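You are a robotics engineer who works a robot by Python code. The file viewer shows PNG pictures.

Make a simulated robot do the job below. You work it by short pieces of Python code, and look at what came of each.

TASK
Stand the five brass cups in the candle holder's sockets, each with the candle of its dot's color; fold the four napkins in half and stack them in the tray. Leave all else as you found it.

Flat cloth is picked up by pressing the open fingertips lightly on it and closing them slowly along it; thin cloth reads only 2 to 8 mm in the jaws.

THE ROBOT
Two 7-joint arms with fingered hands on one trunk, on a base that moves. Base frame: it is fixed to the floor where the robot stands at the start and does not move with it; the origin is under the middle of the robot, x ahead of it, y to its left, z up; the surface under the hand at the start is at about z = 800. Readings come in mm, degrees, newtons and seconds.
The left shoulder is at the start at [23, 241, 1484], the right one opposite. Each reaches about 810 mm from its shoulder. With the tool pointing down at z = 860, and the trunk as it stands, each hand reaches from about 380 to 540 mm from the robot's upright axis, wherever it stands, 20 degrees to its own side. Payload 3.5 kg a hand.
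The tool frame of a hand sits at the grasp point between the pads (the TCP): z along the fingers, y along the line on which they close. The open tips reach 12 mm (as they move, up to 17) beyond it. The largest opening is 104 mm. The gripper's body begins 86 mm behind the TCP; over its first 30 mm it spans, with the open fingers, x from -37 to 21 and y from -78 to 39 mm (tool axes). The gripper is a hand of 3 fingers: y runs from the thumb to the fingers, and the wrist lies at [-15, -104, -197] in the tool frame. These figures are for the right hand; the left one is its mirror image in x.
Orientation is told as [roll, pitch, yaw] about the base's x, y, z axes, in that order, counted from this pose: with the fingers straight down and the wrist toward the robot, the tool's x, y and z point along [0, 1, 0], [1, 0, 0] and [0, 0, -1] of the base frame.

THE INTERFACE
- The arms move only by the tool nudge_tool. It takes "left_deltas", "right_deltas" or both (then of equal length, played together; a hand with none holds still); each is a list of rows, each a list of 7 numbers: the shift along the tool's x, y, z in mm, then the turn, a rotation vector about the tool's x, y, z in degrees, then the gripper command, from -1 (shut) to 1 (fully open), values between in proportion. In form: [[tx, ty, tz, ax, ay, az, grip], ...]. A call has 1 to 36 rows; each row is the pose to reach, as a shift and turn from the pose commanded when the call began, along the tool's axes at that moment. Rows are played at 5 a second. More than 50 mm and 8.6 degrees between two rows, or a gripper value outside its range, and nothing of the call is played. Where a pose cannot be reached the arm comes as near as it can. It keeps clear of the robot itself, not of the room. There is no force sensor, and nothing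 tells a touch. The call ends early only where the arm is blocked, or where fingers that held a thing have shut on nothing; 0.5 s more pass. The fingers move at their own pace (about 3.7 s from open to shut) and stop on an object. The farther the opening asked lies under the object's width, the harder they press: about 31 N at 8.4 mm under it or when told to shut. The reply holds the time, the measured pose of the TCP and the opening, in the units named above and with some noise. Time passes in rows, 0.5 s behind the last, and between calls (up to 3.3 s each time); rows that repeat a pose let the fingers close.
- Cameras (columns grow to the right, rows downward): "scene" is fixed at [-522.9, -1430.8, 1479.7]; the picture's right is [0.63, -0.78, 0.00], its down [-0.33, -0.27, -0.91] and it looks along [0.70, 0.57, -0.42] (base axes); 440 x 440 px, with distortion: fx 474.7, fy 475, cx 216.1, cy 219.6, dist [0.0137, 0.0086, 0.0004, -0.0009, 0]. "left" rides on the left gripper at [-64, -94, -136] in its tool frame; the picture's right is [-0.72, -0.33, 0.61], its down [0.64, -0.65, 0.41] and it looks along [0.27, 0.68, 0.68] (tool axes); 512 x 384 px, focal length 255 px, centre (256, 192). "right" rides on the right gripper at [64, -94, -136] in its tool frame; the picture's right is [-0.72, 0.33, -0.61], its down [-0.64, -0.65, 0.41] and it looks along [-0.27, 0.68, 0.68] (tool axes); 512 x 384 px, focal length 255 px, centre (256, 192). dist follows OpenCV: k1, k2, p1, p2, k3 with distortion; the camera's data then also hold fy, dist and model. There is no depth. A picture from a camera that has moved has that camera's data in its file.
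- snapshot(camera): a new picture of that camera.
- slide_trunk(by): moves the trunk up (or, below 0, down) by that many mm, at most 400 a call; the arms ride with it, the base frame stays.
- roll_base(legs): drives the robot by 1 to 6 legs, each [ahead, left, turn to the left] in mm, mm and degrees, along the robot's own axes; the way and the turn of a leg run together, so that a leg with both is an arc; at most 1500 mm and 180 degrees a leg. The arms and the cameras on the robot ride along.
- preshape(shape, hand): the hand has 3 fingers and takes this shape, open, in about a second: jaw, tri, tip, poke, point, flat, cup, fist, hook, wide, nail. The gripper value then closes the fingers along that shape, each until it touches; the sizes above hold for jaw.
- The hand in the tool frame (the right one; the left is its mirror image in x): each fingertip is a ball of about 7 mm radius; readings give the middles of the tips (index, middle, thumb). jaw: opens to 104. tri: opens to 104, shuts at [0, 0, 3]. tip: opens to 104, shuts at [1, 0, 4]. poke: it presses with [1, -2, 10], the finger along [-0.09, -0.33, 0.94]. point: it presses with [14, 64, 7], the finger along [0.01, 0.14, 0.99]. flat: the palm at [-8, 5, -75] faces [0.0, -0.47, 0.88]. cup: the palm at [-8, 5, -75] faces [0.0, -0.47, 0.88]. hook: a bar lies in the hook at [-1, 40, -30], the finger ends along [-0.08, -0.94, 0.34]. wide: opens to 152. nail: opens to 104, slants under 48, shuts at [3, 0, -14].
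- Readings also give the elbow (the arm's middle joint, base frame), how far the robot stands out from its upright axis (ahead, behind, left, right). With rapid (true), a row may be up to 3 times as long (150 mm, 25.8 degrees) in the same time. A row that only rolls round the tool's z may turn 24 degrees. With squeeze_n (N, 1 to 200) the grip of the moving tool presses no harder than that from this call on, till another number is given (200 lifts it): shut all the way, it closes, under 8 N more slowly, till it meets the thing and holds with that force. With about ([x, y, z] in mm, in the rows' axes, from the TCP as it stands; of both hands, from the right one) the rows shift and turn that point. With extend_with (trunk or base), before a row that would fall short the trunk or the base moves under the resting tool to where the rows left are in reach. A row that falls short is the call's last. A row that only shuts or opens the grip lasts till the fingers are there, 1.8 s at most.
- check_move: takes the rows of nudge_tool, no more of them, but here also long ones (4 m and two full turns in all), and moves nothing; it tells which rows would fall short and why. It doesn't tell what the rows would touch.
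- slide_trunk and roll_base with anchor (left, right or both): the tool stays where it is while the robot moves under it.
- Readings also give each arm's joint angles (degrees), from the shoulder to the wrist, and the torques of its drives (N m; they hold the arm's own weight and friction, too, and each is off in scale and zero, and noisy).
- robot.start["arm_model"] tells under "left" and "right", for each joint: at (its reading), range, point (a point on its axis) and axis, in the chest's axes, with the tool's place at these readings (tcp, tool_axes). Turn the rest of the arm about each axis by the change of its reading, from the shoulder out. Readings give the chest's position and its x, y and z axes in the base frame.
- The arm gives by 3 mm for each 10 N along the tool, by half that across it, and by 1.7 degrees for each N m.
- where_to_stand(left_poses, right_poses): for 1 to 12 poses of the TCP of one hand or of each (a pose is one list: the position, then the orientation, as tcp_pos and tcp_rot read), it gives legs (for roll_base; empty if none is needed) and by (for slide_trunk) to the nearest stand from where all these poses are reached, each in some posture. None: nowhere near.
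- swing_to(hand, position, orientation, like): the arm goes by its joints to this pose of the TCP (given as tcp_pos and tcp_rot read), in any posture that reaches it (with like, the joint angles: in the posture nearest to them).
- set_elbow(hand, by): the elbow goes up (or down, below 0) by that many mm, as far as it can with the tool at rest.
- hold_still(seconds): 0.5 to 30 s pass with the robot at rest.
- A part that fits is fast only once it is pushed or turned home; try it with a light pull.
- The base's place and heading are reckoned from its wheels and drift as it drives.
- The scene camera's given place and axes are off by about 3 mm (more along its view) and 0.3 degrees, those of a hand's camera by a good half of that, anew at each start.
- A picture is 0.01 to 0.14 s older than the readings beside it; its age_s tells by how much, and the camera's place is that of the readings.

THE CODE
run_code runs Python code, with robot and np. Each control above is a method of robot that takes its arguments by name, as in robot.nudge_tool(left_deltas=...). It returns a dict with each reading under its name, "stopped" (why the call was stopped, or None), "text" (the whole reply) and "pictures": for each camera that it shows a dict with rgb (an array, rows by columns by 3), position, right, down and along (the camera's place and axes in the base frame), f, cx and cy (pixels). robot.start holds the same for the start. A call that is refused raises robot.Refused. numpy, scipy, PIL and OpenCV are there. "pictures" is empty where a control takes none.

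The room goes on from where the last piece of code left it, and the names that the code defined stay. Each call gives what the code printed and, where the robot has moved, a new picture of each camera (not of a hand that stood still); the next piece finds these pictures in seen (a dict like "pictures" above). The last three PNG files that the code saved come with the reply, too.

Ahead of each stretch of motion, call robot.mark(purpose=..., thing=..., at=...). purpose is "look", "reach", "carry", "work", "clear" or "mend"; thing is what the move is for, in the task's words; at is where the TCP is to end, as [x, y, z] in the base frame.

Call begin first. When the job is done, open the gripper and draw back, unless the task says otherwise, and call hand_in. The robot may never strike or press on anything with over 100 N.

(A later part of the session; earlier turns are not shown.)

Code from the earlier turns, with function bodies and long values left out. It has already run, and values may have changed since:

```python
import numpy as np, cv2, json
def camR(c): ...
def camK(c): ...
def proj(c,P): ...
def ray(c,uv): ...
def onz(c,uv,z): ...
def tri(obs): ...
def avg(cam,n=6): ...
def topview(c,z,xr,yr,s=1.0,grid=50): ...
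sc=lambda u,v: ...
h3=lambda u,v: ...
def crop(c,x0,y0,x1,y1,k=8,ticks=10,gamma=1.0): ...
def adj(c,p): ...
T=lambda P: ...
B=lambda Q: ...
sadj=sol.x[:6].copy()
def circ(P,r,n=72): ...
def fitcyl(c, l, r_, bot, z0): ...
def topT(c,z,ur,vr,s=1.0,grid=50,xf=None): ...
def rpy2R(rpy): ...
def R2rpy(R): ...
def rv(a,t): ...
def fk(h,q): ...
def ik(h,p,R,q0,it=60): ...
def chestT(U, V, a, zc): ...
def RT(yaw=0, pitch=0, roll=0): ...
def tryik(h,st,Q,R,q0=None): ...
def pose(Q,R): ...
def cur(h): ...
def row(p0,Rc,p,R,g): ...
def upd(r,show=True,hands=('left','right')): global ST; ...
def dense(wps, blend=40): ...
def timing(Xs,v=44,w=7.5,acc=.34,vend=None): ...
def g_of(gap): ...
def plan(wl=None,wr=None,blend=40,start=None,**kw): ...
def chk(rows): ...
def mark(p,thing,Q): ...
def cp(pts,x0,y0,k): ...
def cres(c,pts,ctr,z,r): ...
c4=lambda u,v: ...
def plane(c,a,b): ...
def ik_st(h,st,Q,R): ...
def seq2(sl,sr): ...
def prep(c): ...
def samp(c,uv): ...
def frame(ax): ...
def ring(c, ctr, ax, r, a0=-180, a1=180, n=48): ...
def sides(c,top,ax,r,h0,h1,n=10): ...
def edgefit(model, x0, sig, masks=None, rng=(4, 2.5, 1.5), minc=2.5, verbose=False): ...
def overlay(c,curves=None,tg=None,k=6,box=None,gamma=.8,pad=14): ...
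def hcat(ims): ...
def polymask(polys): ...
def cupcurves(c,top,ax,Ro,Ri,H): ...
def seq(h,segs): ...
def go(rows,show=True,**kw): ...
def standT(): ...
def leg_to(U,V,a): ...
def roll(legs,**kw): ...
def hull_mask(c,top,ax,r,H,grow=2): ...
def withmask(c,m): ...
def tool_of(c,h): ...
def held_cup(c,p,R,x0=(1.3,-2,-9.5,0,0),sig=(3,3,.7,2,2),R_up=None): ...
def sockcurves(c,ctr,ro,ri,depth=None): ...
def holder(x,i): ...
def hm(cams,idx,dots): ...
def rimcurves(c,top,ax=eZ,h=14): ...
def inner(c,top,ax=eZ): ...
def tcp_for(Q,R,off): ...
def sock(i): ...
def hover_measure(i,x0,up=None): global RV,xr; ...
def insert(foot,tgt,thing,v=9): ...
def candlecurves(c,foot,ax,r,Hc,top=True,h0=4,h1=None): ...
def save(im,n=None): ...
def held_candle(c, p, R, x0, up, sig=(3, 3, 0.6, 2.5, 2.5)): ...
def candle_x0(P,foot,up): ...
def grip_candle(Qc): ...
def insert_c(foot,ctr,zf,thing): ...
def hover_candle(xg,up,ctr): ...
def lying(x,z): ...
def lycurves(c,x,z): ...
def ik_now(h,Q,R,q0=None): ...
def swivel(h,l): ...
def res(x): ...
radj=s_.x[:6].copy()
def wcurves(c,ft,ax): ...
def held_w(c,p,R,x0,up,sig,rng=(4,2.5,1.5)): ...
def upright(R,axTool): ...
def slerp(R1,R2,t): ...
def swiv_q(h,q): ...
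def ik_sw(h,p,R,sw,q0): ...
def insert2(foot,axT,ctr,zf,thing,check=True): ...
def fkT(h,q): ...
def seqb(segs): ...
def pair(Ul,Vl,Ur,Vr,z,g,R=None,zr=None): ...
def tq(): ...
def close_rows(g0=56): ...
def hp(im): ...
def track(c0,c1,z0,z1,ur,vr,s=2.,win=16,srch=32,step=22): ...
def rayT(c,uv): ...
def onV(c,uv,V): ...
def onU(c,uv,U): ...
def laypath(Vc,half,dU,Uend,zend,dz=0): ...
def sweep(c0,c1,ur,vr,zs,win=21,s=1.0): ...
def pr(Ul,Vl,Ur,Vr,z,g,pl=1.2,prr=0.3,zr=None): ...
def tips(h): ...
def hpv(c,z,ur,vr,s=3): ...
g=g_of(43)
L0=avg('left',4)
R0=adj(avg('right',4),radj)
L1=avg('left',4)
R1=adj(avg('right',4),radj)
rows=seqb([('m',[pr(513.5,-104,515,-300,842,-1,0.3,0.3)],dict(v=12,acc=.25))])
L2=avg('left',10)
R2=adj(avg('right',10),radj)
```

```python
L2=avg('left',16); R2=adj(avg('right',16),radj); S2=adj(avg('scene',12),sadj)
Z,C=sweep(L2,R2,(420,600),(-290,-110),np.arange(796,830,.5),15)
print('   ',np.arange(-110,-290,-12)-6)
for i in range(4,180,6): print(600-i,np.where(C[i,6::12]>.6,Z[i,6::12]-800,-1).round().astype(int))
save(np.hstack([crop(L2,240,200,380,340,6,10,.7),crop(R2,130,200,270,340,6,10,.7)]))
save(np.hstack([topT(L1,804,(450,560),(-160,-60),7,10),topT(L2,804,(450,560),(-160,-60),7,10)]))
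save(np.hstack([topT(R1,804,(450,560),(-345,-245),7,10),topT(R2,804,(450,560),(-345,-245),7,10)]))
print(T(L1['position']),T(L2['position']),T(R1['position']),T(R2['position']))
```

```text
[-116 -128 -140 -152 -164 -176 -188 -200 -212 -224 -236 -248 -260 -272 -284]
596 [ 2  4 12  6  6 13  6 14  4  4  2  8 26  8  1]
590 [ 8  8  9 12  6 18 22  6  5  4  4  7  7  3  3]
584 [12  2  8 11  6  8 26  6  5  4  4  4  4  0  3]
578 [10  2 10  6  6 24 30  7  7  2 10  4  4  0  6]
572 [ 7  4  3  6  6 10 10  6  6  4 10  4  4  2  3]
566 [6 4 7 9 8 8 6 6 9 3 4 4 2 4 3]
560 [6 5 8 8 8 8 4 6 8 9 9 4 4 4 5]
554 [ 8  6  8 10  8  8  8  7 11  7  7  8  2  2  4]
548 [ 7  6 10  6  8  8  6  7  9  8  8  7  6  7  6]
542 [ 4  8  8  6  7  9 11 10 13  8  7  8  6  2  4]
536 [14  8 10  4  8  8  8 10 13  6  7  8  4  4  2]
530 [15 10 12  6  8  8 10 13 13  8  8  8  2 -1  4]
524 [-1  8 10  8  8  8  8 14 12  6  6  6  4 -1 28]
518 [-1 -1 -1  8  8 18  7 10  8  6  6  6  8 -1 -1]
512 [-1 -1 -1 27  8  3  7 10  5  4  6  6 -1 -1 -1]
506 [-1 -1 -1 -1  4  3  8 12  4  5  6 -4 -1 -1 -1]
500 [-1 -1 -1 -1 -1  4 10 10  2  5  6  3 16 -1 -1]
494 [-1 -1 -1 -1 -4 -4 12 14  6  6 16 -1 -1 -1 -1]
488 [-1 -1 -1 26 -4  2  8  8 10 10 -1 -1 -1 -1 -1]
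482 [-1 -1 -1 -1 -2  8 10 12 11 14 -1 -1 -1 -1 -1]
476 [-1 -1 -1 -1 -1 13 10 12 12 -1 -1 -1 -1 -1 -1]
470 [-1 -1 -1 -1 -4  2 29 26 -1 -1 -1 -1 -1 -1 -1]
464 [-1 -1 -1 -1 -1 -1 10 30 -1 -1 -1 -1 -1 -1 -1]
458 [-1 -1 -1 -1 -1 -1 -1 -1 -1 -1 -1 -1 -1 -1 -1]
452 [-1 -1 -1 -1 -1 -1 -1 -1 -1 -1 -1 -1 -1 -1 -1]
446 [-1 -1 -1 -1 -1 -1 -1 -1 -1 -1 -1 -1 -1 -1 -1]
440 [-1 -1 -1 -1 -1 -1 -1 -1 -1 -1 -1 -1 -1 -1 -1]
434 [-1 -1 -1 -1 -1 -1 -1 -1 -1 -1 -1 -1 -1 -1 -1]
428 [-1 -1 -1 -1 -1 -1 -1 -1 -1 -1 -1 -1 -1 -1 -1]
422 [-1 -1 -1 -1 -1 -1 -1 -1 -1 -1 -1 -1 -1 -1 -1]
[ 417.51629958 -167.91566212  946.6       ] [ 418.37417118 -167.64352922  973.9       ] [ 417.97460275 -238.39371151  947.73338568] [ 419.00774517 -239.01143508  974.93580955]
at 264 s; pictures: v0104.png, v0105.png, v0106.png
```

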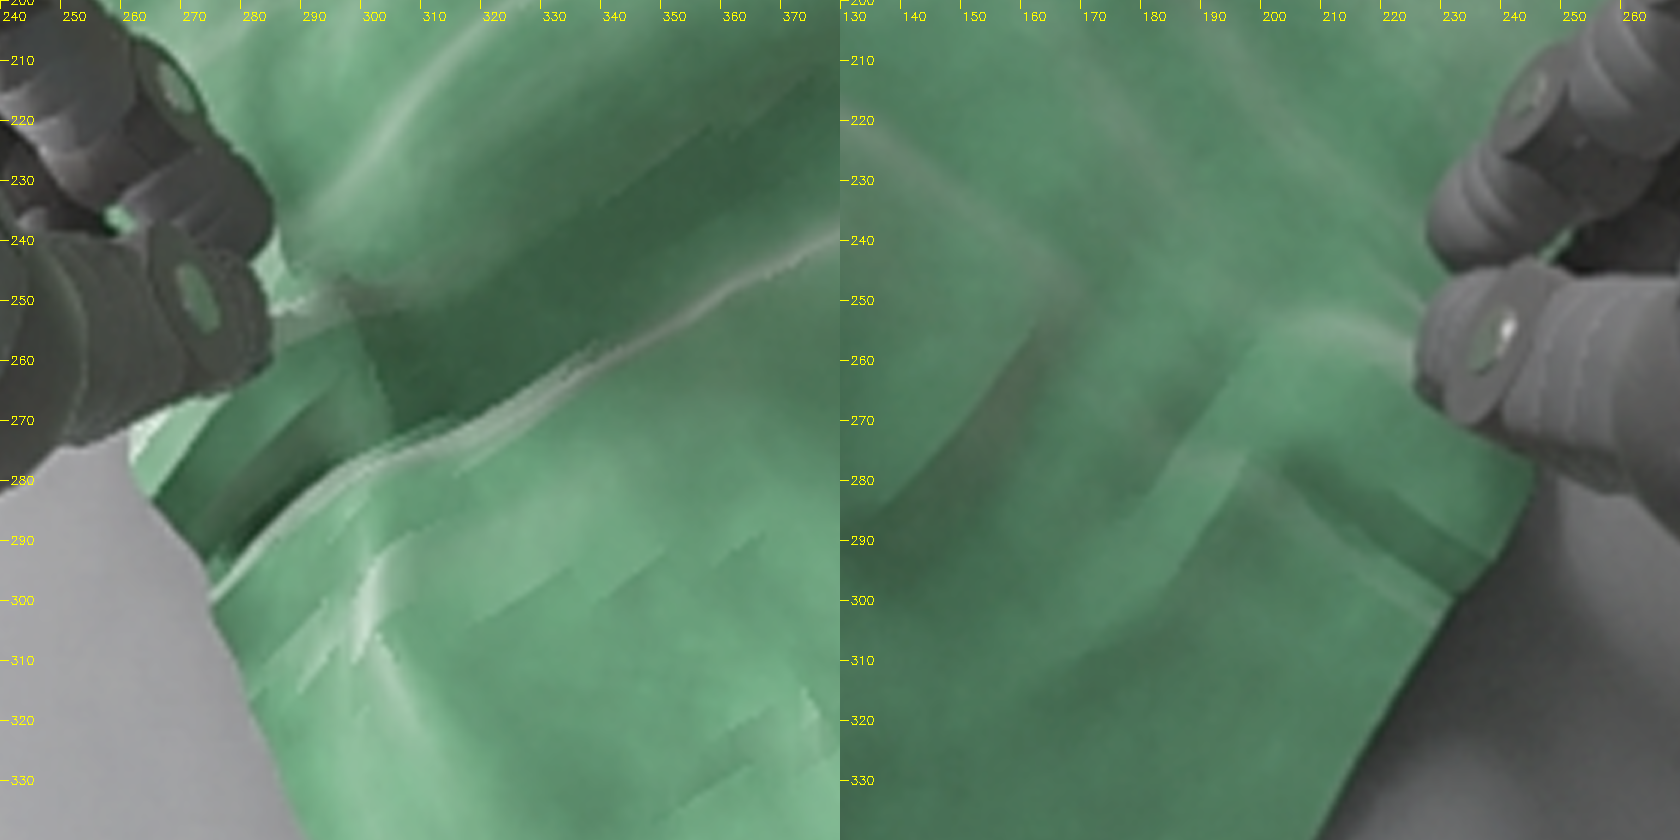

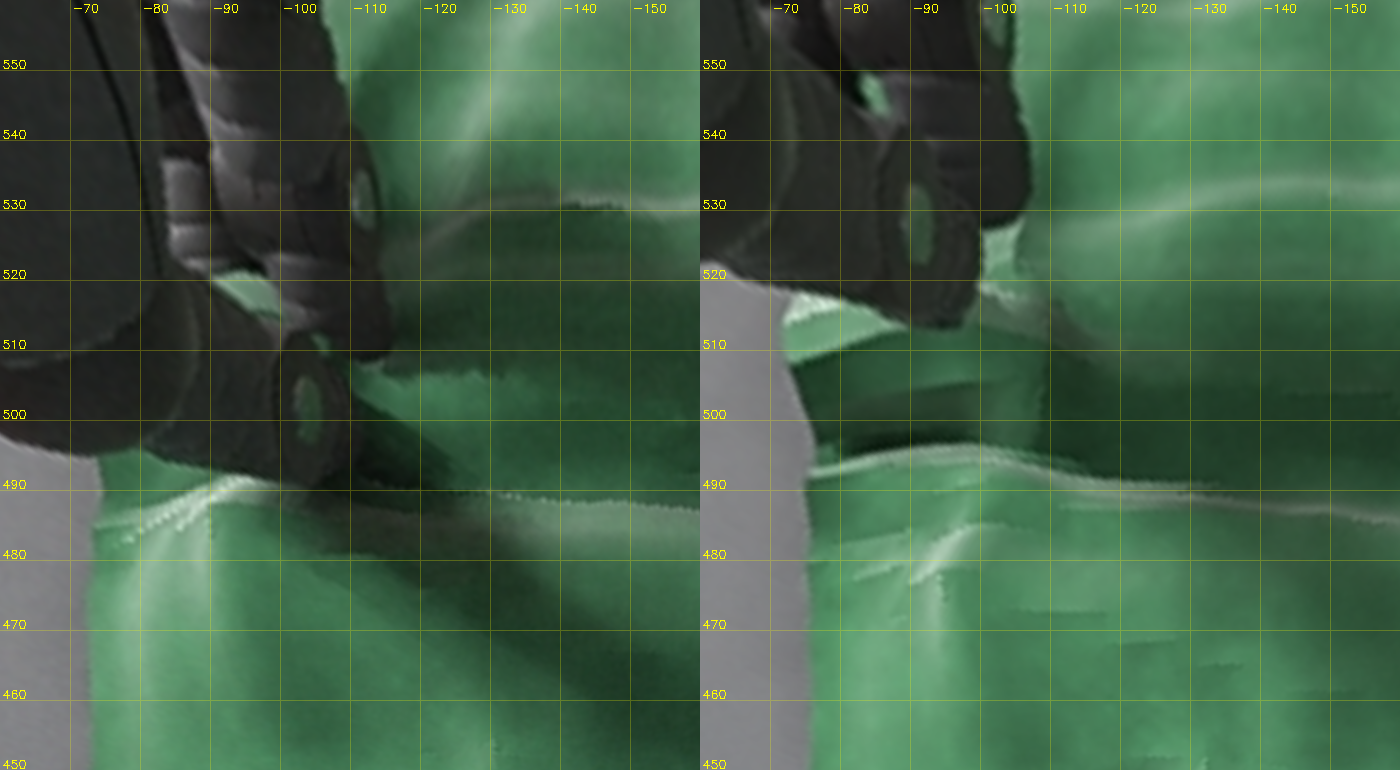

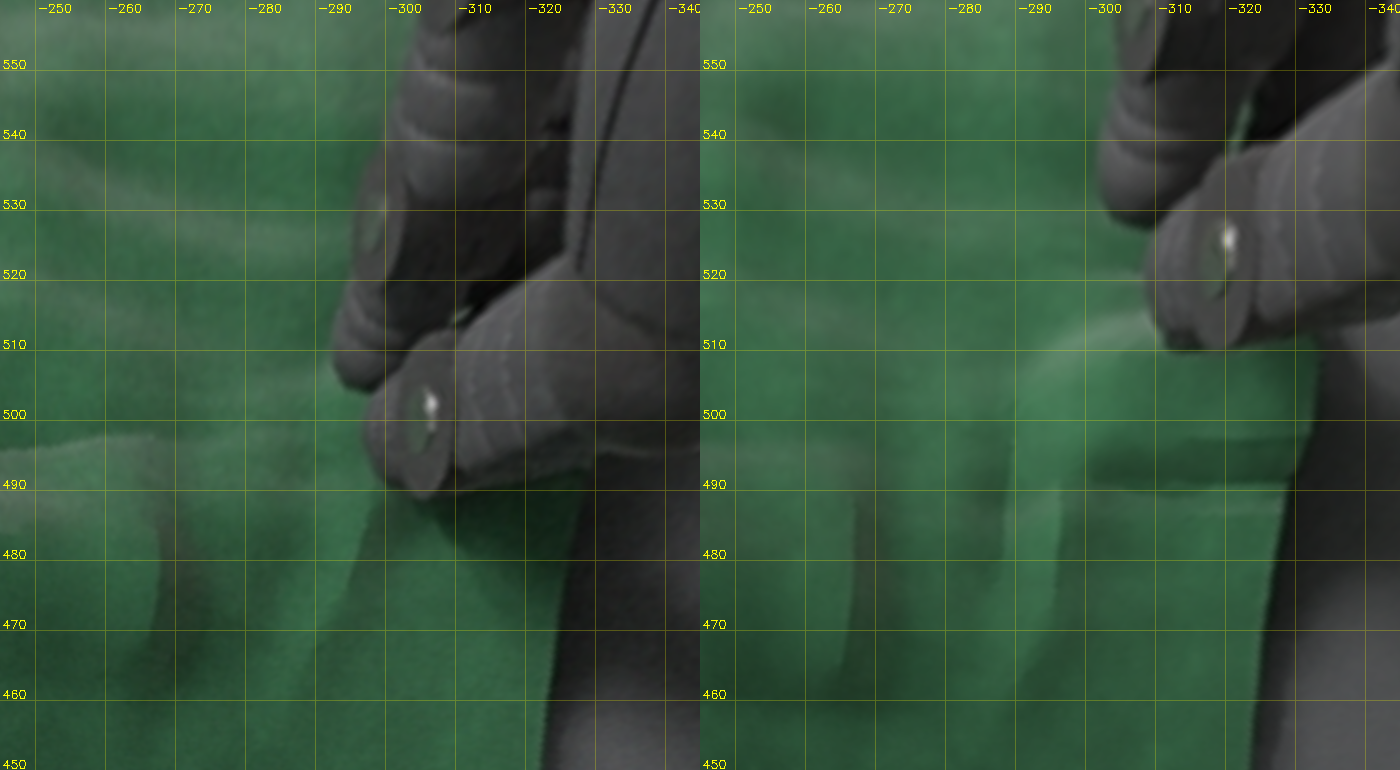

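```python
mark('mend','green napkin',[520,-202,809.5])
g=g_of(52)
rows=seqb([('g',g),('m',[pr(520,-104,520,-300,828,g,0.3,0.3),pr(520,-104,520,-300,809.4,g,0.3,0.3)],dict(v=14,vend=.15,blend=8))])
r=go(rows); print(tips('left'),tips('right'))
L3=avg('left',6); R3=adj(avg('right',6),radj)
rows=seqb([('m',[pr(530,-104,530,-300,809.4,-1,0.3,0.3)],dict(v=1.0,acc=1)),('w',3)])
for k in rows:
    for x in rows[k]: x[6]=-1.0
print(len(rows['left_deltas']))
r=go(rows,squeeze_n=7); print(tips('left'),tips('right'))
L4=avg('left',6); R4=adj(avg('right',6),radj)
save(np.vstack([np.hstack([crop(a,150,150,450,384,2.8,20,.7),crop(b,62,150,362,384,2.8,20,.7)]) for a,b in((L3,R3),(L4,R4))]))
save(np.vstack([np.hstack([topT(a,804,(430,680),(-360,-40),2.4,25),topT(b,804,(430,680),(-360,-40),2.4,25)]) for a,b in((L3,R3),(L4,R4))]))
```

```text
left T [ 520.  -104.1  811.5] roll,pitch,yaw(T) [-0.1  0.5 -0. ] gap 52.0 q [75.7, 35.2, -90.8, 129.1, 26.6, -92.9, 92.2] elbow [ 405.  190. 1015.]
right T [ 520.2 -300.2  811.8] roll,pitch,yaw(T) [-0.1  0.5  0.1] gap 51.0 q [72.3, 36.0, -87.3, 129.7, 25.3, -94.4, 89.7] elbow [ 402. -594. 1003.]
t 267.3 base [16.0, -218.1, -17.1] chest [82.2, -237.7, 1132.3]
   meas-cmd [ 0.  -0.1  2.1] [-0.1 -0.2 -0. ]
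   meas-cmd [ 0.2 -0.2  2.4] [-0.1 -0.2  0.1]
[[ 553.2 -109.9  808. ]
 [ 553.4  -93.1  808. ]
 [ 485.8 -103.7  808.5]] [[ 552.4 -294.2  808.3]
 [ 553.1 -311.6  807.8]
 [ 486.4 -300.7  808.5]]
14
left T [ 528.3 -105.   812.7] roll,pitch,yaw(T) [-0.2  0.4 -0.1] gap 0.0 q [76.1, 35.1, -90.1, 127.5, 27.5, -91.6, 91.0] elbow [ 406.  191. 1016.]
right T [ 528.5 -299.4  811.3] roll,pitch,yaw(T) [0.1 0.1 0.2] gap 2.1 q [72.6, 35.9, -86.6, 127.8, 26.4, -93.0, 88.5] elbow [ 402. -594. 1005.]
t 273.1 base [16.0, -218.1, -17.1] chest [81.7, -237.6, 1132.2]
   meas-cmd [-1.7 -1.   3.3] [-0.2 -0.1 -0.1]
   meas-cmd [-1.5  0.6  1.9] [0.1 0.2 0.2]
[[ 530.1 -111.5  810.2]
 [ 527.9  -94.5  809.5]
 [ 517.  -104.7  809.1]] [[ 532.  -292.8  809.8]
 [ 526.1 -310.4  808.5]
 [ 516.8 -299.4  809.2]]
at 273 s; pictures: scene, right, left, v0107.png, v0108.png
```

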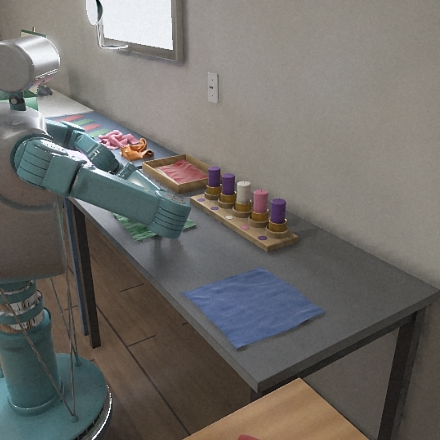

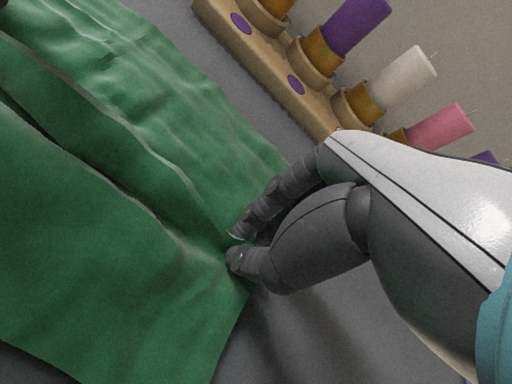

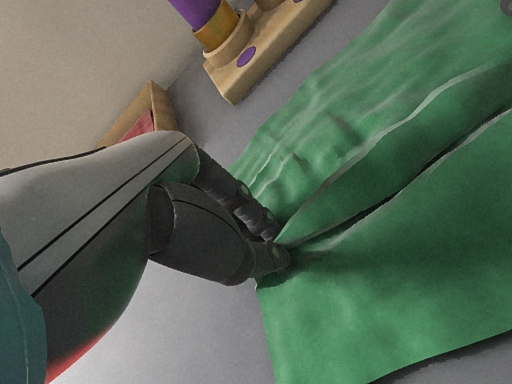

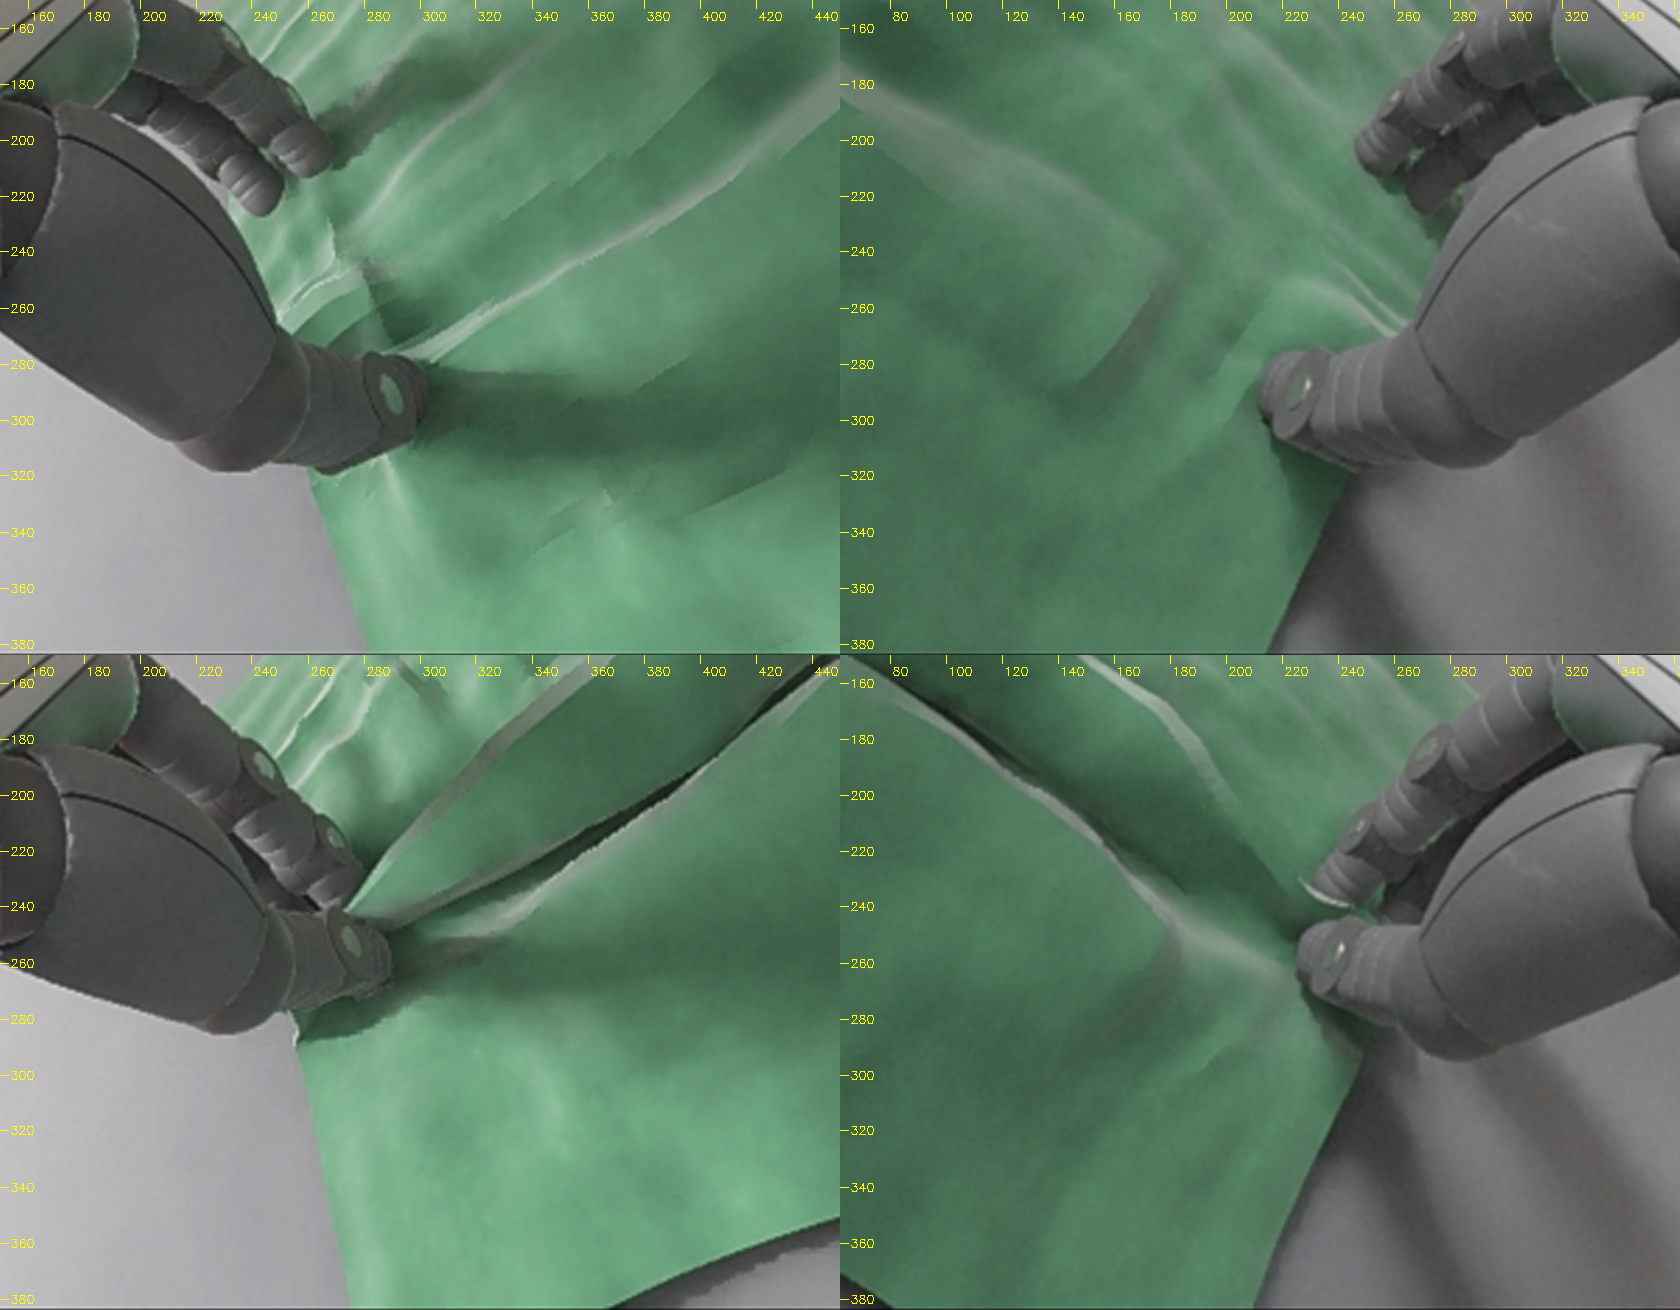

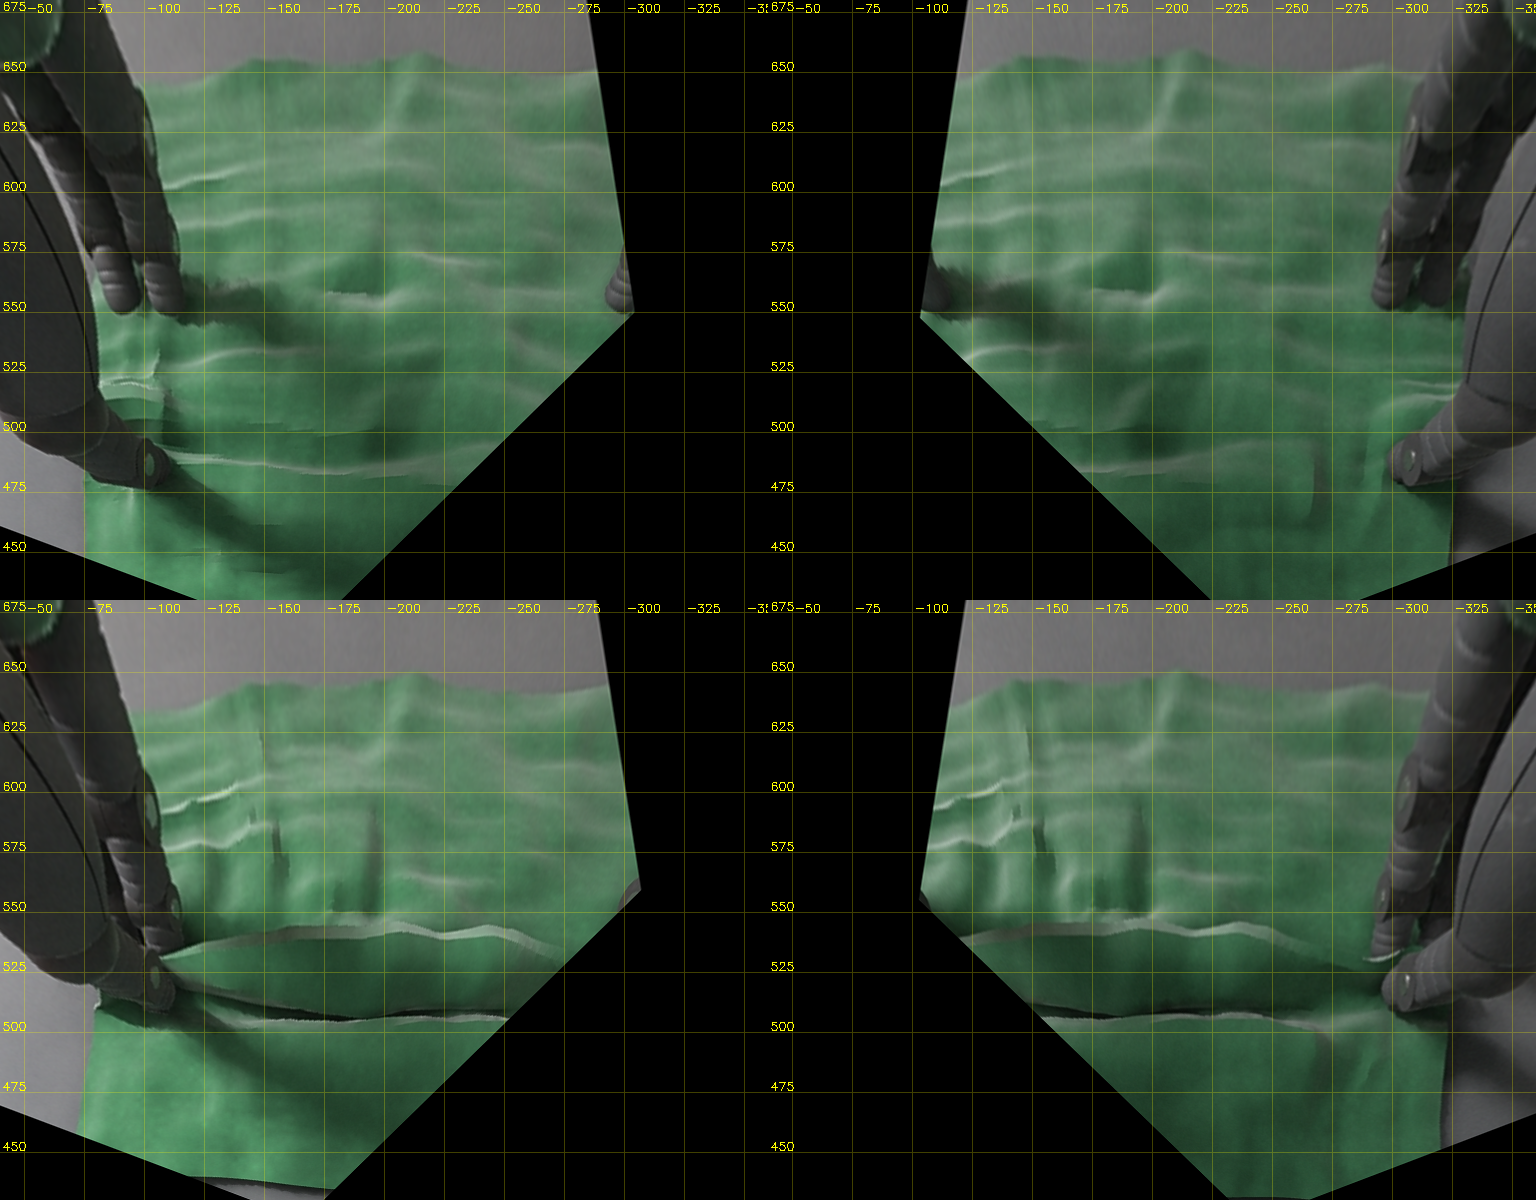

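```python
mark('carry','green napkin',[530,-202,850])
rows=seqb([('m',[pr(530,-104,530,-300,850,-1,0.3,0.3)],dict(v=12,acc=.25))])
r=go(rows); print(tips('left'),tips('right'))
L5=avg('left',6); R5=adj(avg('right',6),radj)
save(np.hstack([crop(L5,112,60,512,384,2.1,20,.7),crop(R5,0,60,400,384,2.1,20,.7)]))
save(np.hstack([topT(L5,804,(410,680),(-350,-50),2.7,25),topT(R5,804,(410,680),(-350,-50),2.7,25)]))
```

```text
left T [ 530.  -104.   849.7] roll,pitch,yaw(T) [-0.1  0.4  0.1] gap 0.0 q [80.4, 35.2, -87.0, 130.2, 33.6, -95.3, 90.6] elbow [ 415.  190. 1036.]
right T [ 529.5 -299.9  849.9] roll,pitch,yaw(T) [0.  0.2 0.2] gap 2.1 q [76.8, 35.8, -83.3, 130.9, 32.4, -97.1, 88.2] elbow [ 412. -594. 1024.]
t 275.0 base [16.0, -218.1, -17.1] chest [82.8, -237.8, 1132.3]
   meas-cmd [-0.  -0.  -0.3] [-0.1 -0.1  0.1]
   meas-cmd [-0.5  0.1 -0.1] [-0.   0.1  0.2]
[[ 532.2 -110.9  845.7]
 [ 529.6  -93.5  846.5]
 [ 518.7 -103.8  846.1]] [[ 532.3 -294.7  848.2]
 [ 527.1 -311.   847.1]
 [ 517.9 -298.9  848.7]]
at 275 s; pictures: scene, right, left, v0109.png, v0110.png
```

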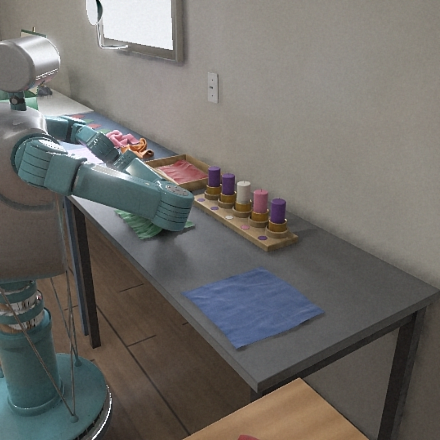

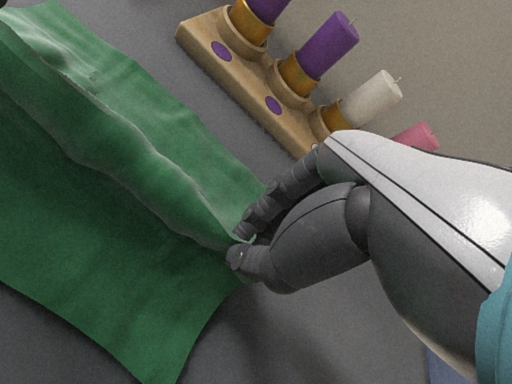

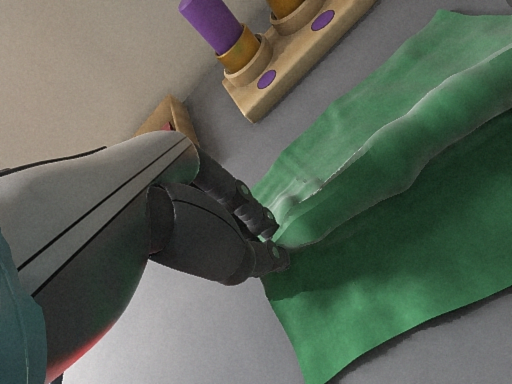

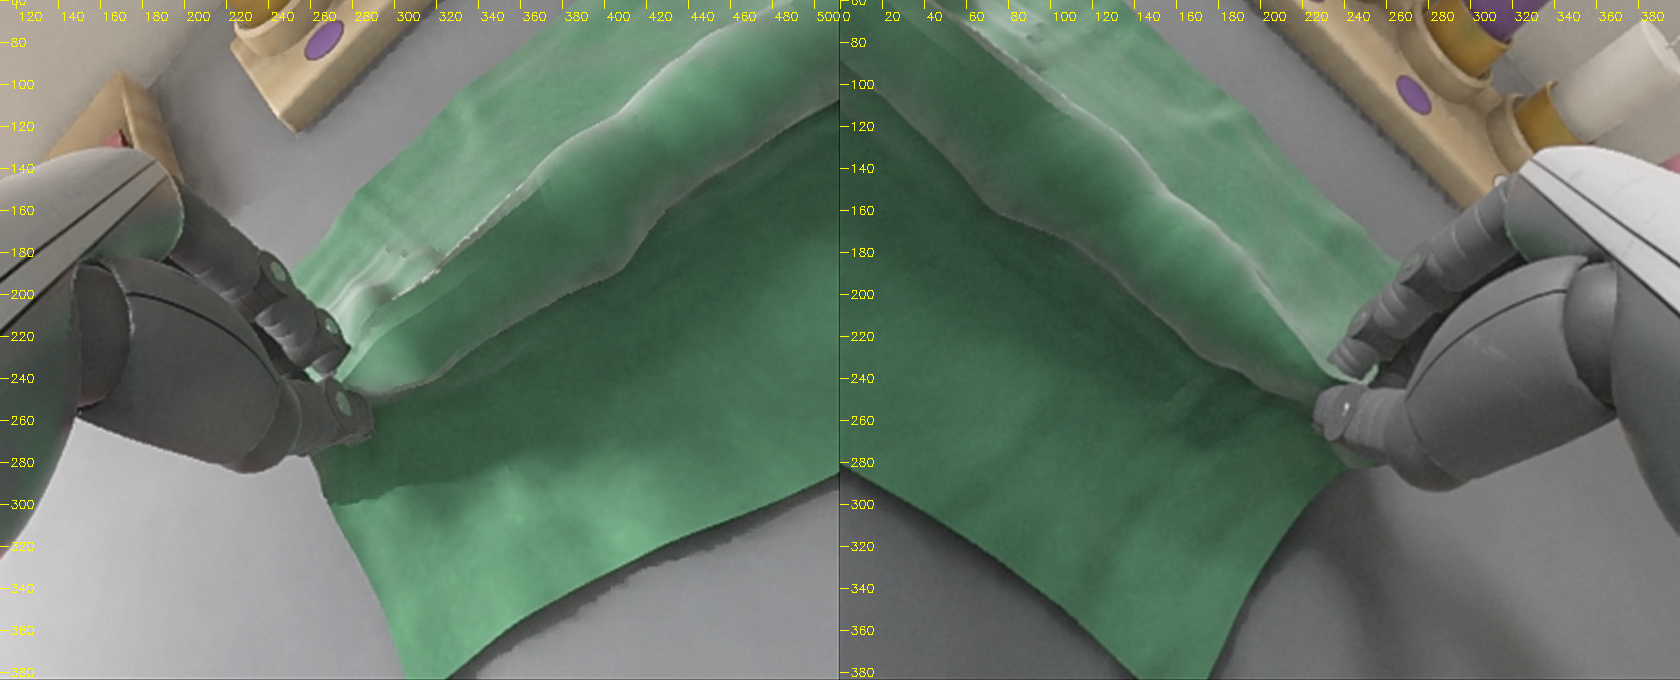

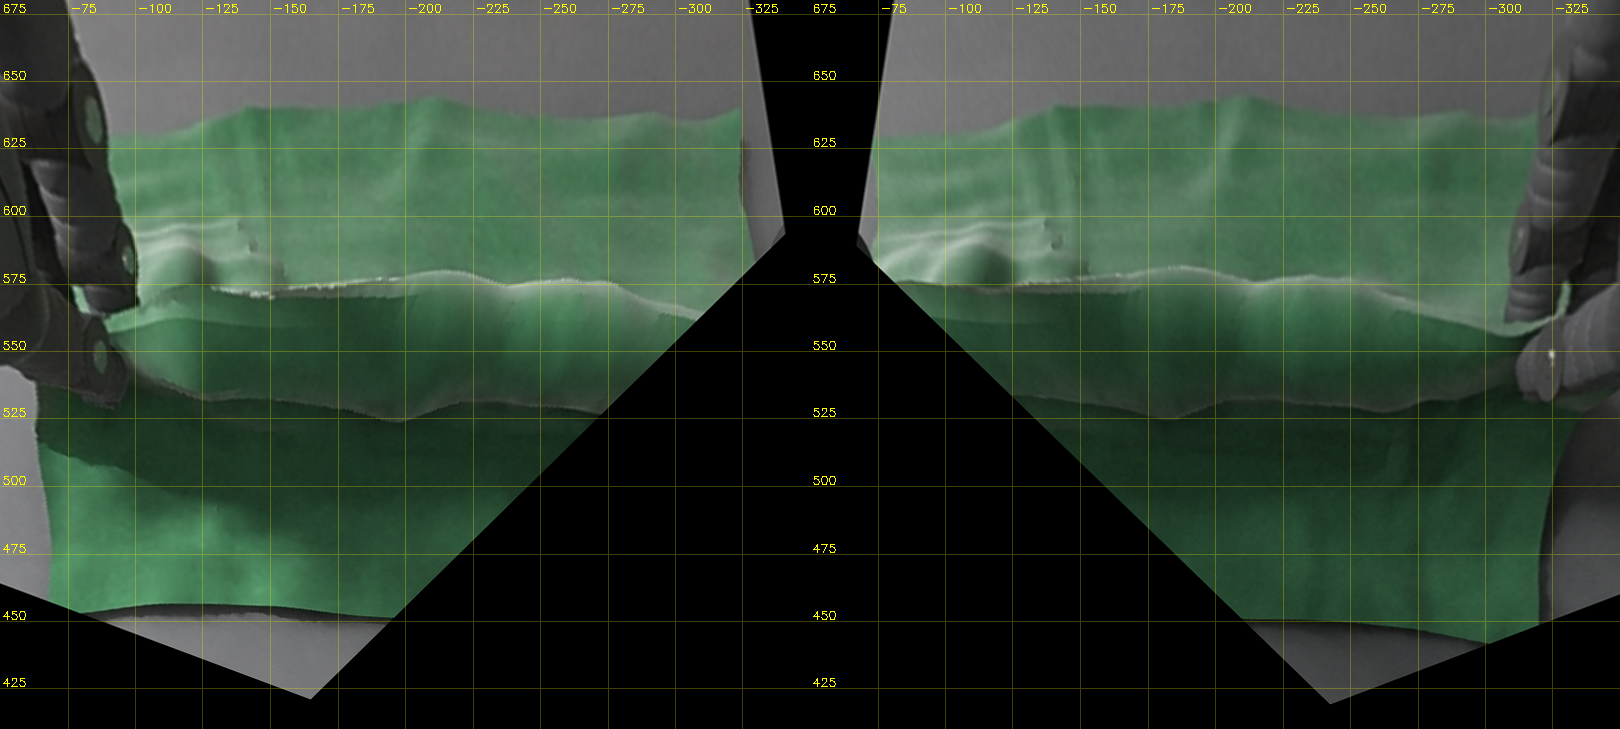

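```python
mark('carry','green napkin',[640,110,972])
rows=seqb([('m',[pair(538,-103,538,-301,900,-1,RT(0,1.5)),pair(570,-103,570,-301,972,-1,RT(0,5))],dict(v=22,blend=50))])
r=go(rows)
if not r['stopped']:
    r=roll([leg_to(152,112,0)])
robot.snapshot(camera='scene')
Sk=adj(avg('scene',8),sadj); Lk=avg('left',4); Rk=adj(avg('right',4),radj)
save(np.hstack([crop(Lk,112,60,512,384,2.1,20,.7),crop(Rk,0,60,400,384,2.1,20,.7)]))
im=crop(Sk,100,140,220,205,10,10,0.8); save(im)
save(np.hstack([topT(Lk,811,(700,960),(-80,300),2.2,25),topT(Rk,811,(700,960),(-80,300),2.2,25)]))
print(tips('left'),tips('right'))
```

```text
left T [ 570.  -103.3  972.4] roll,pitch,yaw(T) [-0.1  4.8 -0. ] gap 0.0 q [93.5, 33.7, -74.8, 127.4, 48.8, -101.0, 83.6] elbow [ 433.  185. 1099.]
right T [ 570.  -300.7  971.8] roll,pitch,yaw(T) [-0.1  4.8  0.2] gap 2.1 q [90.2, 33.7, -71.4, 128.0, 47.2, -103.5, 81.7] elbow [ 435. -586. 1086.]
t 277.2 base [16.0, -218.1, -17.1] chest [83.1, -237.9, 1131.4]
   meas-cmd [ 0.  -0.3  0.4] [-0.1  0.2 -0. ]
   meas-cmd [ 0.   0.3 -0.2] [-0.1  0.2  0.2]
left T [641.2 207.5 972. ] roll,pitch,yaw(T) [-0.1  4.8 -0.6] gap 0.0 q [93.5, 33.7, -74.9, 127.4, 48.7, -101.0, 83.6] elbow [ 508.  497. 1099.]
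right T [639.1   9.9 971.5] roll,pitch,yaw(T) [-0.1  4.8 -0.4] gap 2.1 q [90.2, 33.8, -71.5, 128.1, 47.1, -103.5, 81.8] elbow [ 502. -274. 1086.]
t 279.8 base [177.5, 62.0, -17.9] chest [245.3, 41.2, 1131.4]
stand [150.4 112.8  -0.3] stands out [530.0, 240.0, 450.0, 450.0]
[[643.6 200.6 968.2]
 [640.9 218.9 967.3]
 [630.2 207.9 967.6]] [[642.1  15.1 970. ]
 [636.9  -1.1 968.5]
 [627.7  11.1 969.3]]
at 280 s; pictures: scene, right, left, v0111.png, v0112.png, v0113.png
```

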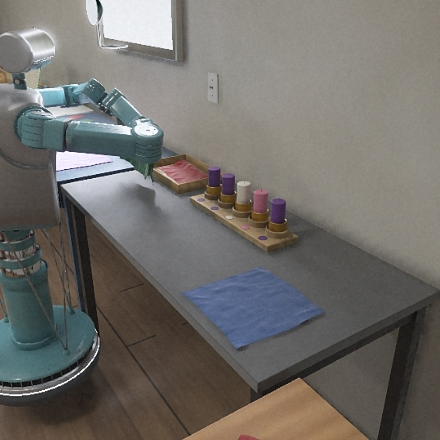

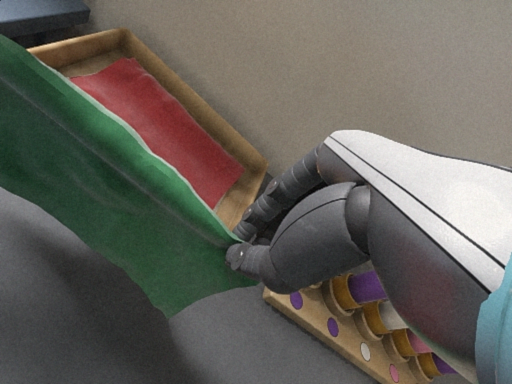

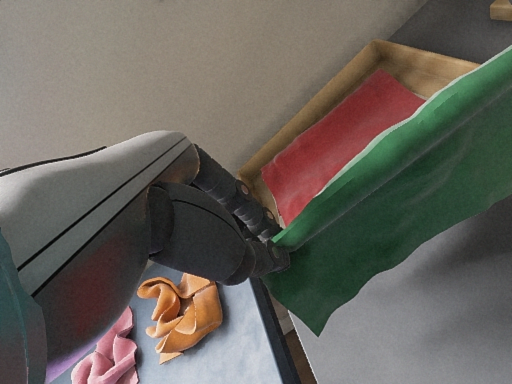

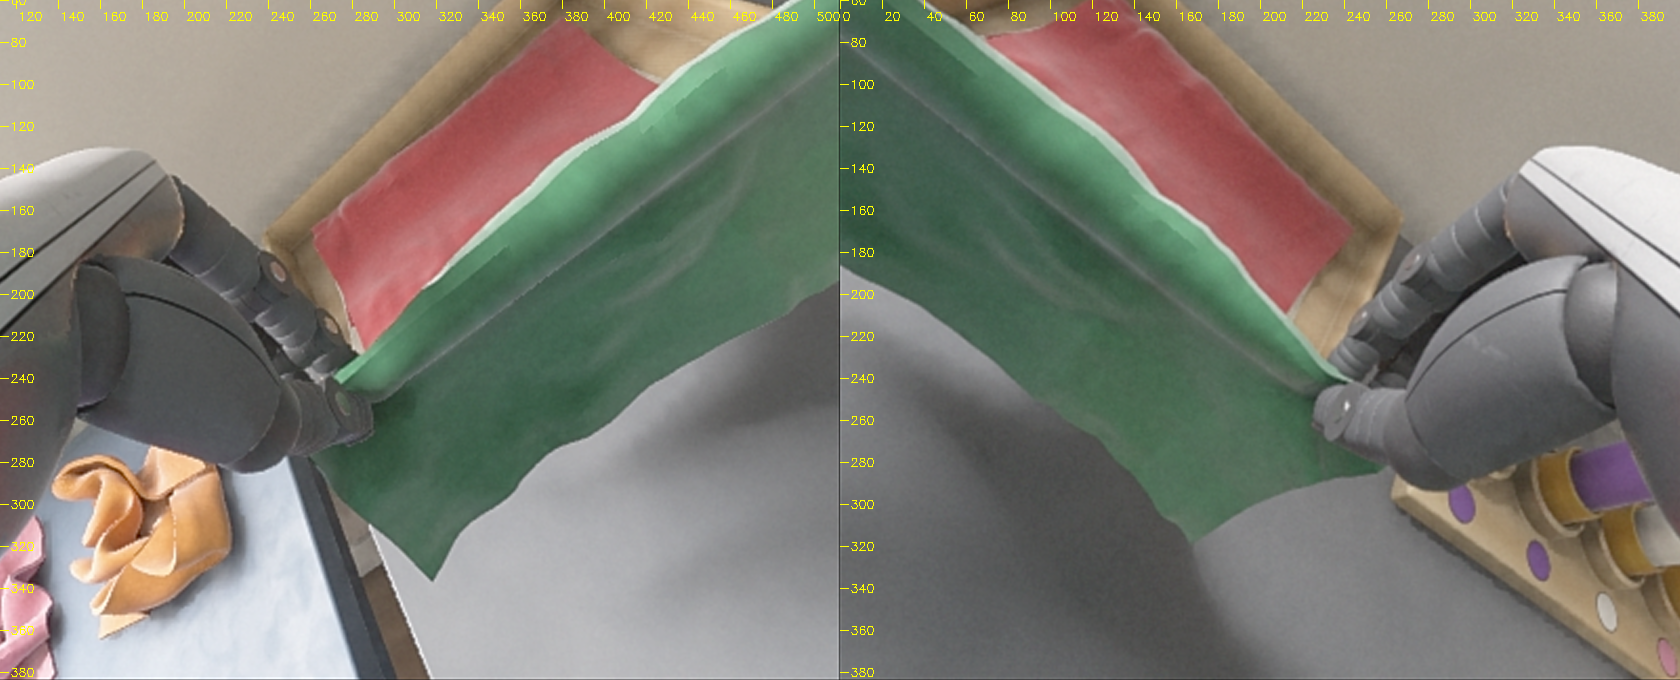

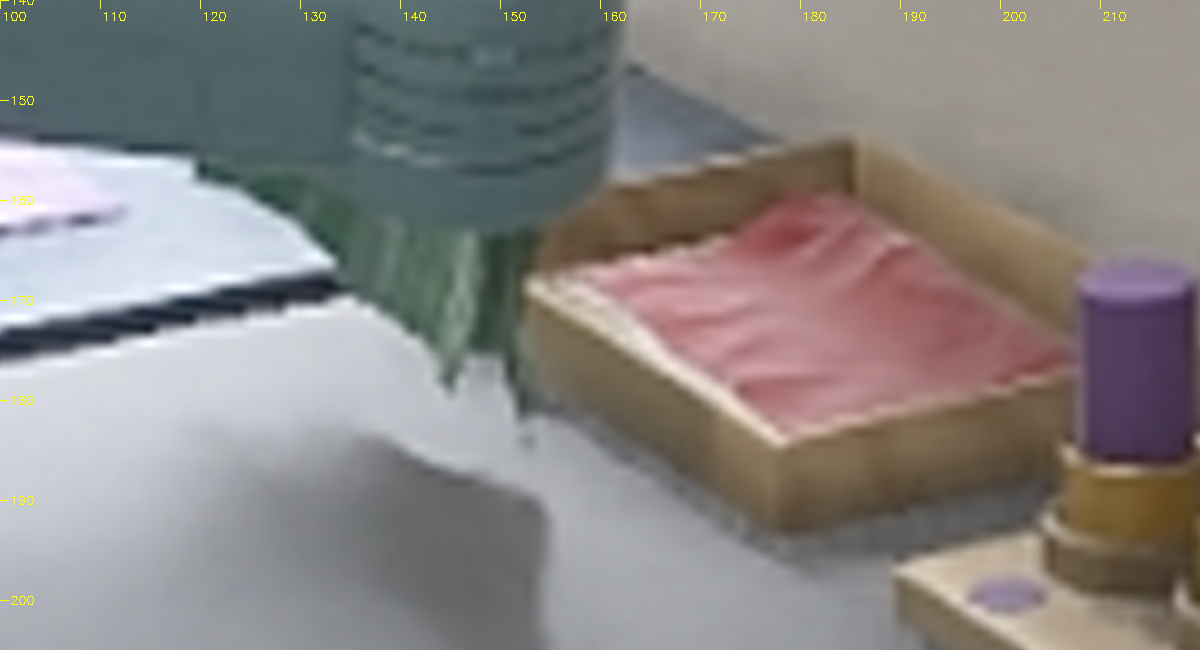

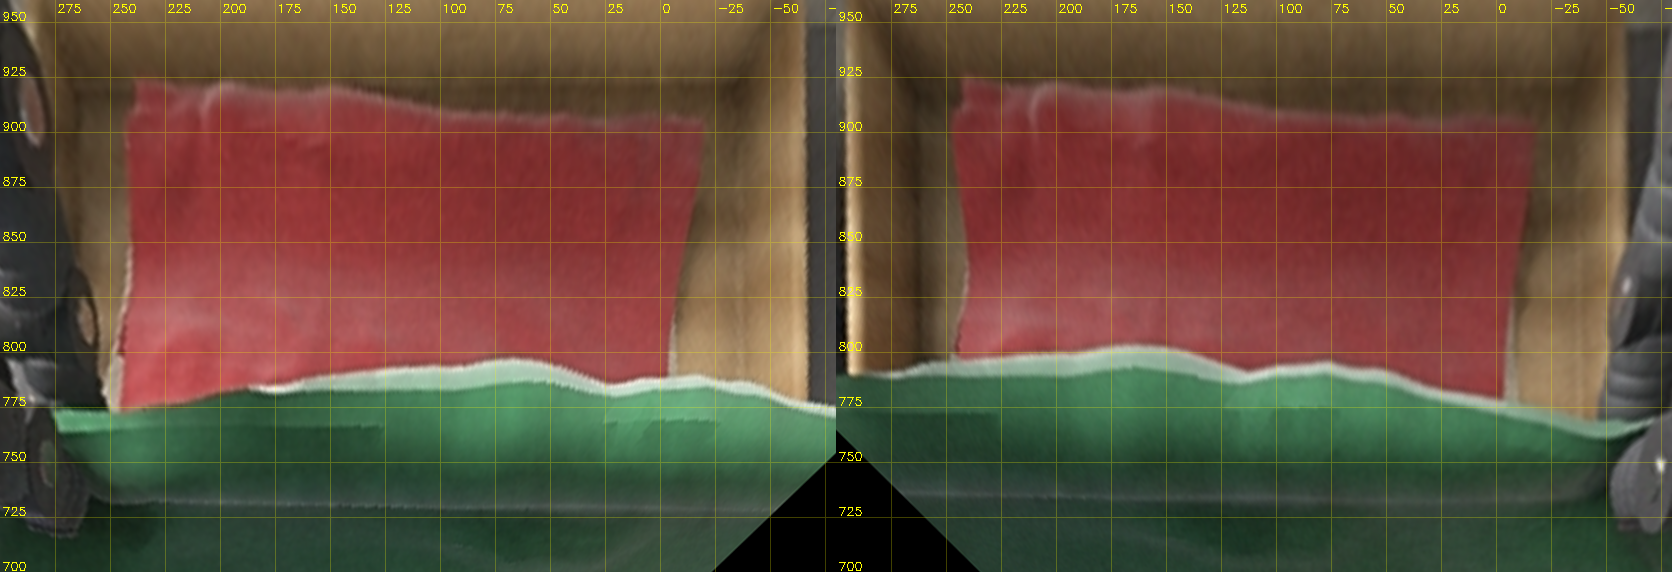

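```python
for a,b,c in[((145,179),Rk,(168,318)),((119,158),Lk,(318,337))]:
    P,e=tri([(Sk,a),(b,c)]); print(T(P).round(),e)
for V in(-25,-15,-5): print(V,onV(Sk,(152.5,184),V).round())
Z,C=sweep(Lk,Rk,(800,920),(-30,260),np.arange(800,850,1.),19)
print('   ',np.arange(260,-30,-15)-8)
for i in range(10,120,10): print(920-i,np.where(C[i,8::15]>.55,Z[i,8::15]-800,-1).astype(int))
```

```text
[609.  -3. 871.] [array([-0.7,  0.3]), array([ 2.9, -2.8])]
[606. 236. 888.] [array([-1.1,  0.3]), array([-1.5, -6.4])]
-25 [630. -25. 855.]
-15 [635. -15. 851.]
-5 [639.  -5. 847.]
    [252 237 222 207 192 177 162 147 132 117 102  87  72  57  42  27  12  -3 -18 -33]
910 [40 39 26 23 23 22 27 22 13 18 15 14 14 14 13  6  8 30 22]
900 [18 26 24 25 26 27 30 19 17 21 21 22 22 22 21  9 10 10 27]
890 [13 27 24 25 26 25 35 26 24 22 21 25 26 24 18 17 18 17 -1]
880 [19 29 29 24 26 33 33 33 31 29 27 26 25 25 25 25 33  6 10]
870 [11 14 17 17 49 47 40 20 39 36 35 33 33 32 33 37 40 12 10]
860 [11 15 21 17  8 49 48 48 47 44 42 41 49 40 49 40 48 15 13]
850 [13 14 25  7 14  4 -1 -1  9 11 49 49 49 47 47 47 49 15  5]
840 [18  8 25  1  6  4  6 11 -1 -1  4  7  7 -1 -1 11  6 14  6]
830 [ 7  7  4  3  6 11 11 11  7  4  8  8  7 -1 -1 -1  8  7  5]
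820 [ 7  8 13 12 12 12 12 12  8  0  0  0  0  0 -1 -1  9  7  5]
810 [ 7 11 13 14 14 36 15 14 12  0  0  1 39 46  8  4  5  8 10]
at 280 s; pictures: none, as the robot has not moved
```

```python
rows=seqb([('m',laypath(112,99,0,884,842,8),dict(v=19))]); print(len(rows['left_deltas']))
mark('carry','green napkin',[884,112,842])
r=go(rows); print(tips('left'),tips('right'))
Lk=avg('left',4); Rk=adj(avg('right',4),radj); Sk=adj(avg('scene',8),sadj)
save(np.hstack([topT(Lk,816,(740,960),(-80,300),2.2,50),topT(Rk,816,(740,960),(-80,300),2.2,50)]))
save(crop(Sk,130,130,230,200,10,10,0.8))
```

```text
18
left T [883.9 211.2 842. ] roll,pitch,yaw(T) [-0.2 14.8 -0. ] gap 0.0 q [83.4, 16.8, -82.7, 64.6, 28.0, -54.0, 65.2] elbow [ 526.  412. 1041.]
right T [883.9  13.3 841.8] roll,pitch,yaw(T) [-0.  14.8 -0.2] gap 2.1 q [81.8, 15.8, -79.4, 63.7, 26.5, -54.7, 63.0] elbow [ 522. -184. 1034.]
t 284.0 base [177.7, 62.4, -17.9] chest [245.2, 41.3, 1131.8]
   meas-cmd [-0.1  0.2  0. ] [-0.2  0.2 -0.1]
   meas-cmd [-0.1  0.3 -0.2] [ 0.   0.2 -0.2]
[[886.  205.4 839.2]
 [885.4 222.1 837.8]
 [873.9 211.4 835.7]] [[887.   18.5 840.9]
 [882.2   2.3 838.5]
 [873.   14.4 837.7]]
at 284 s; pictures: scene, right, left, v0114.png, v0115.png
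```

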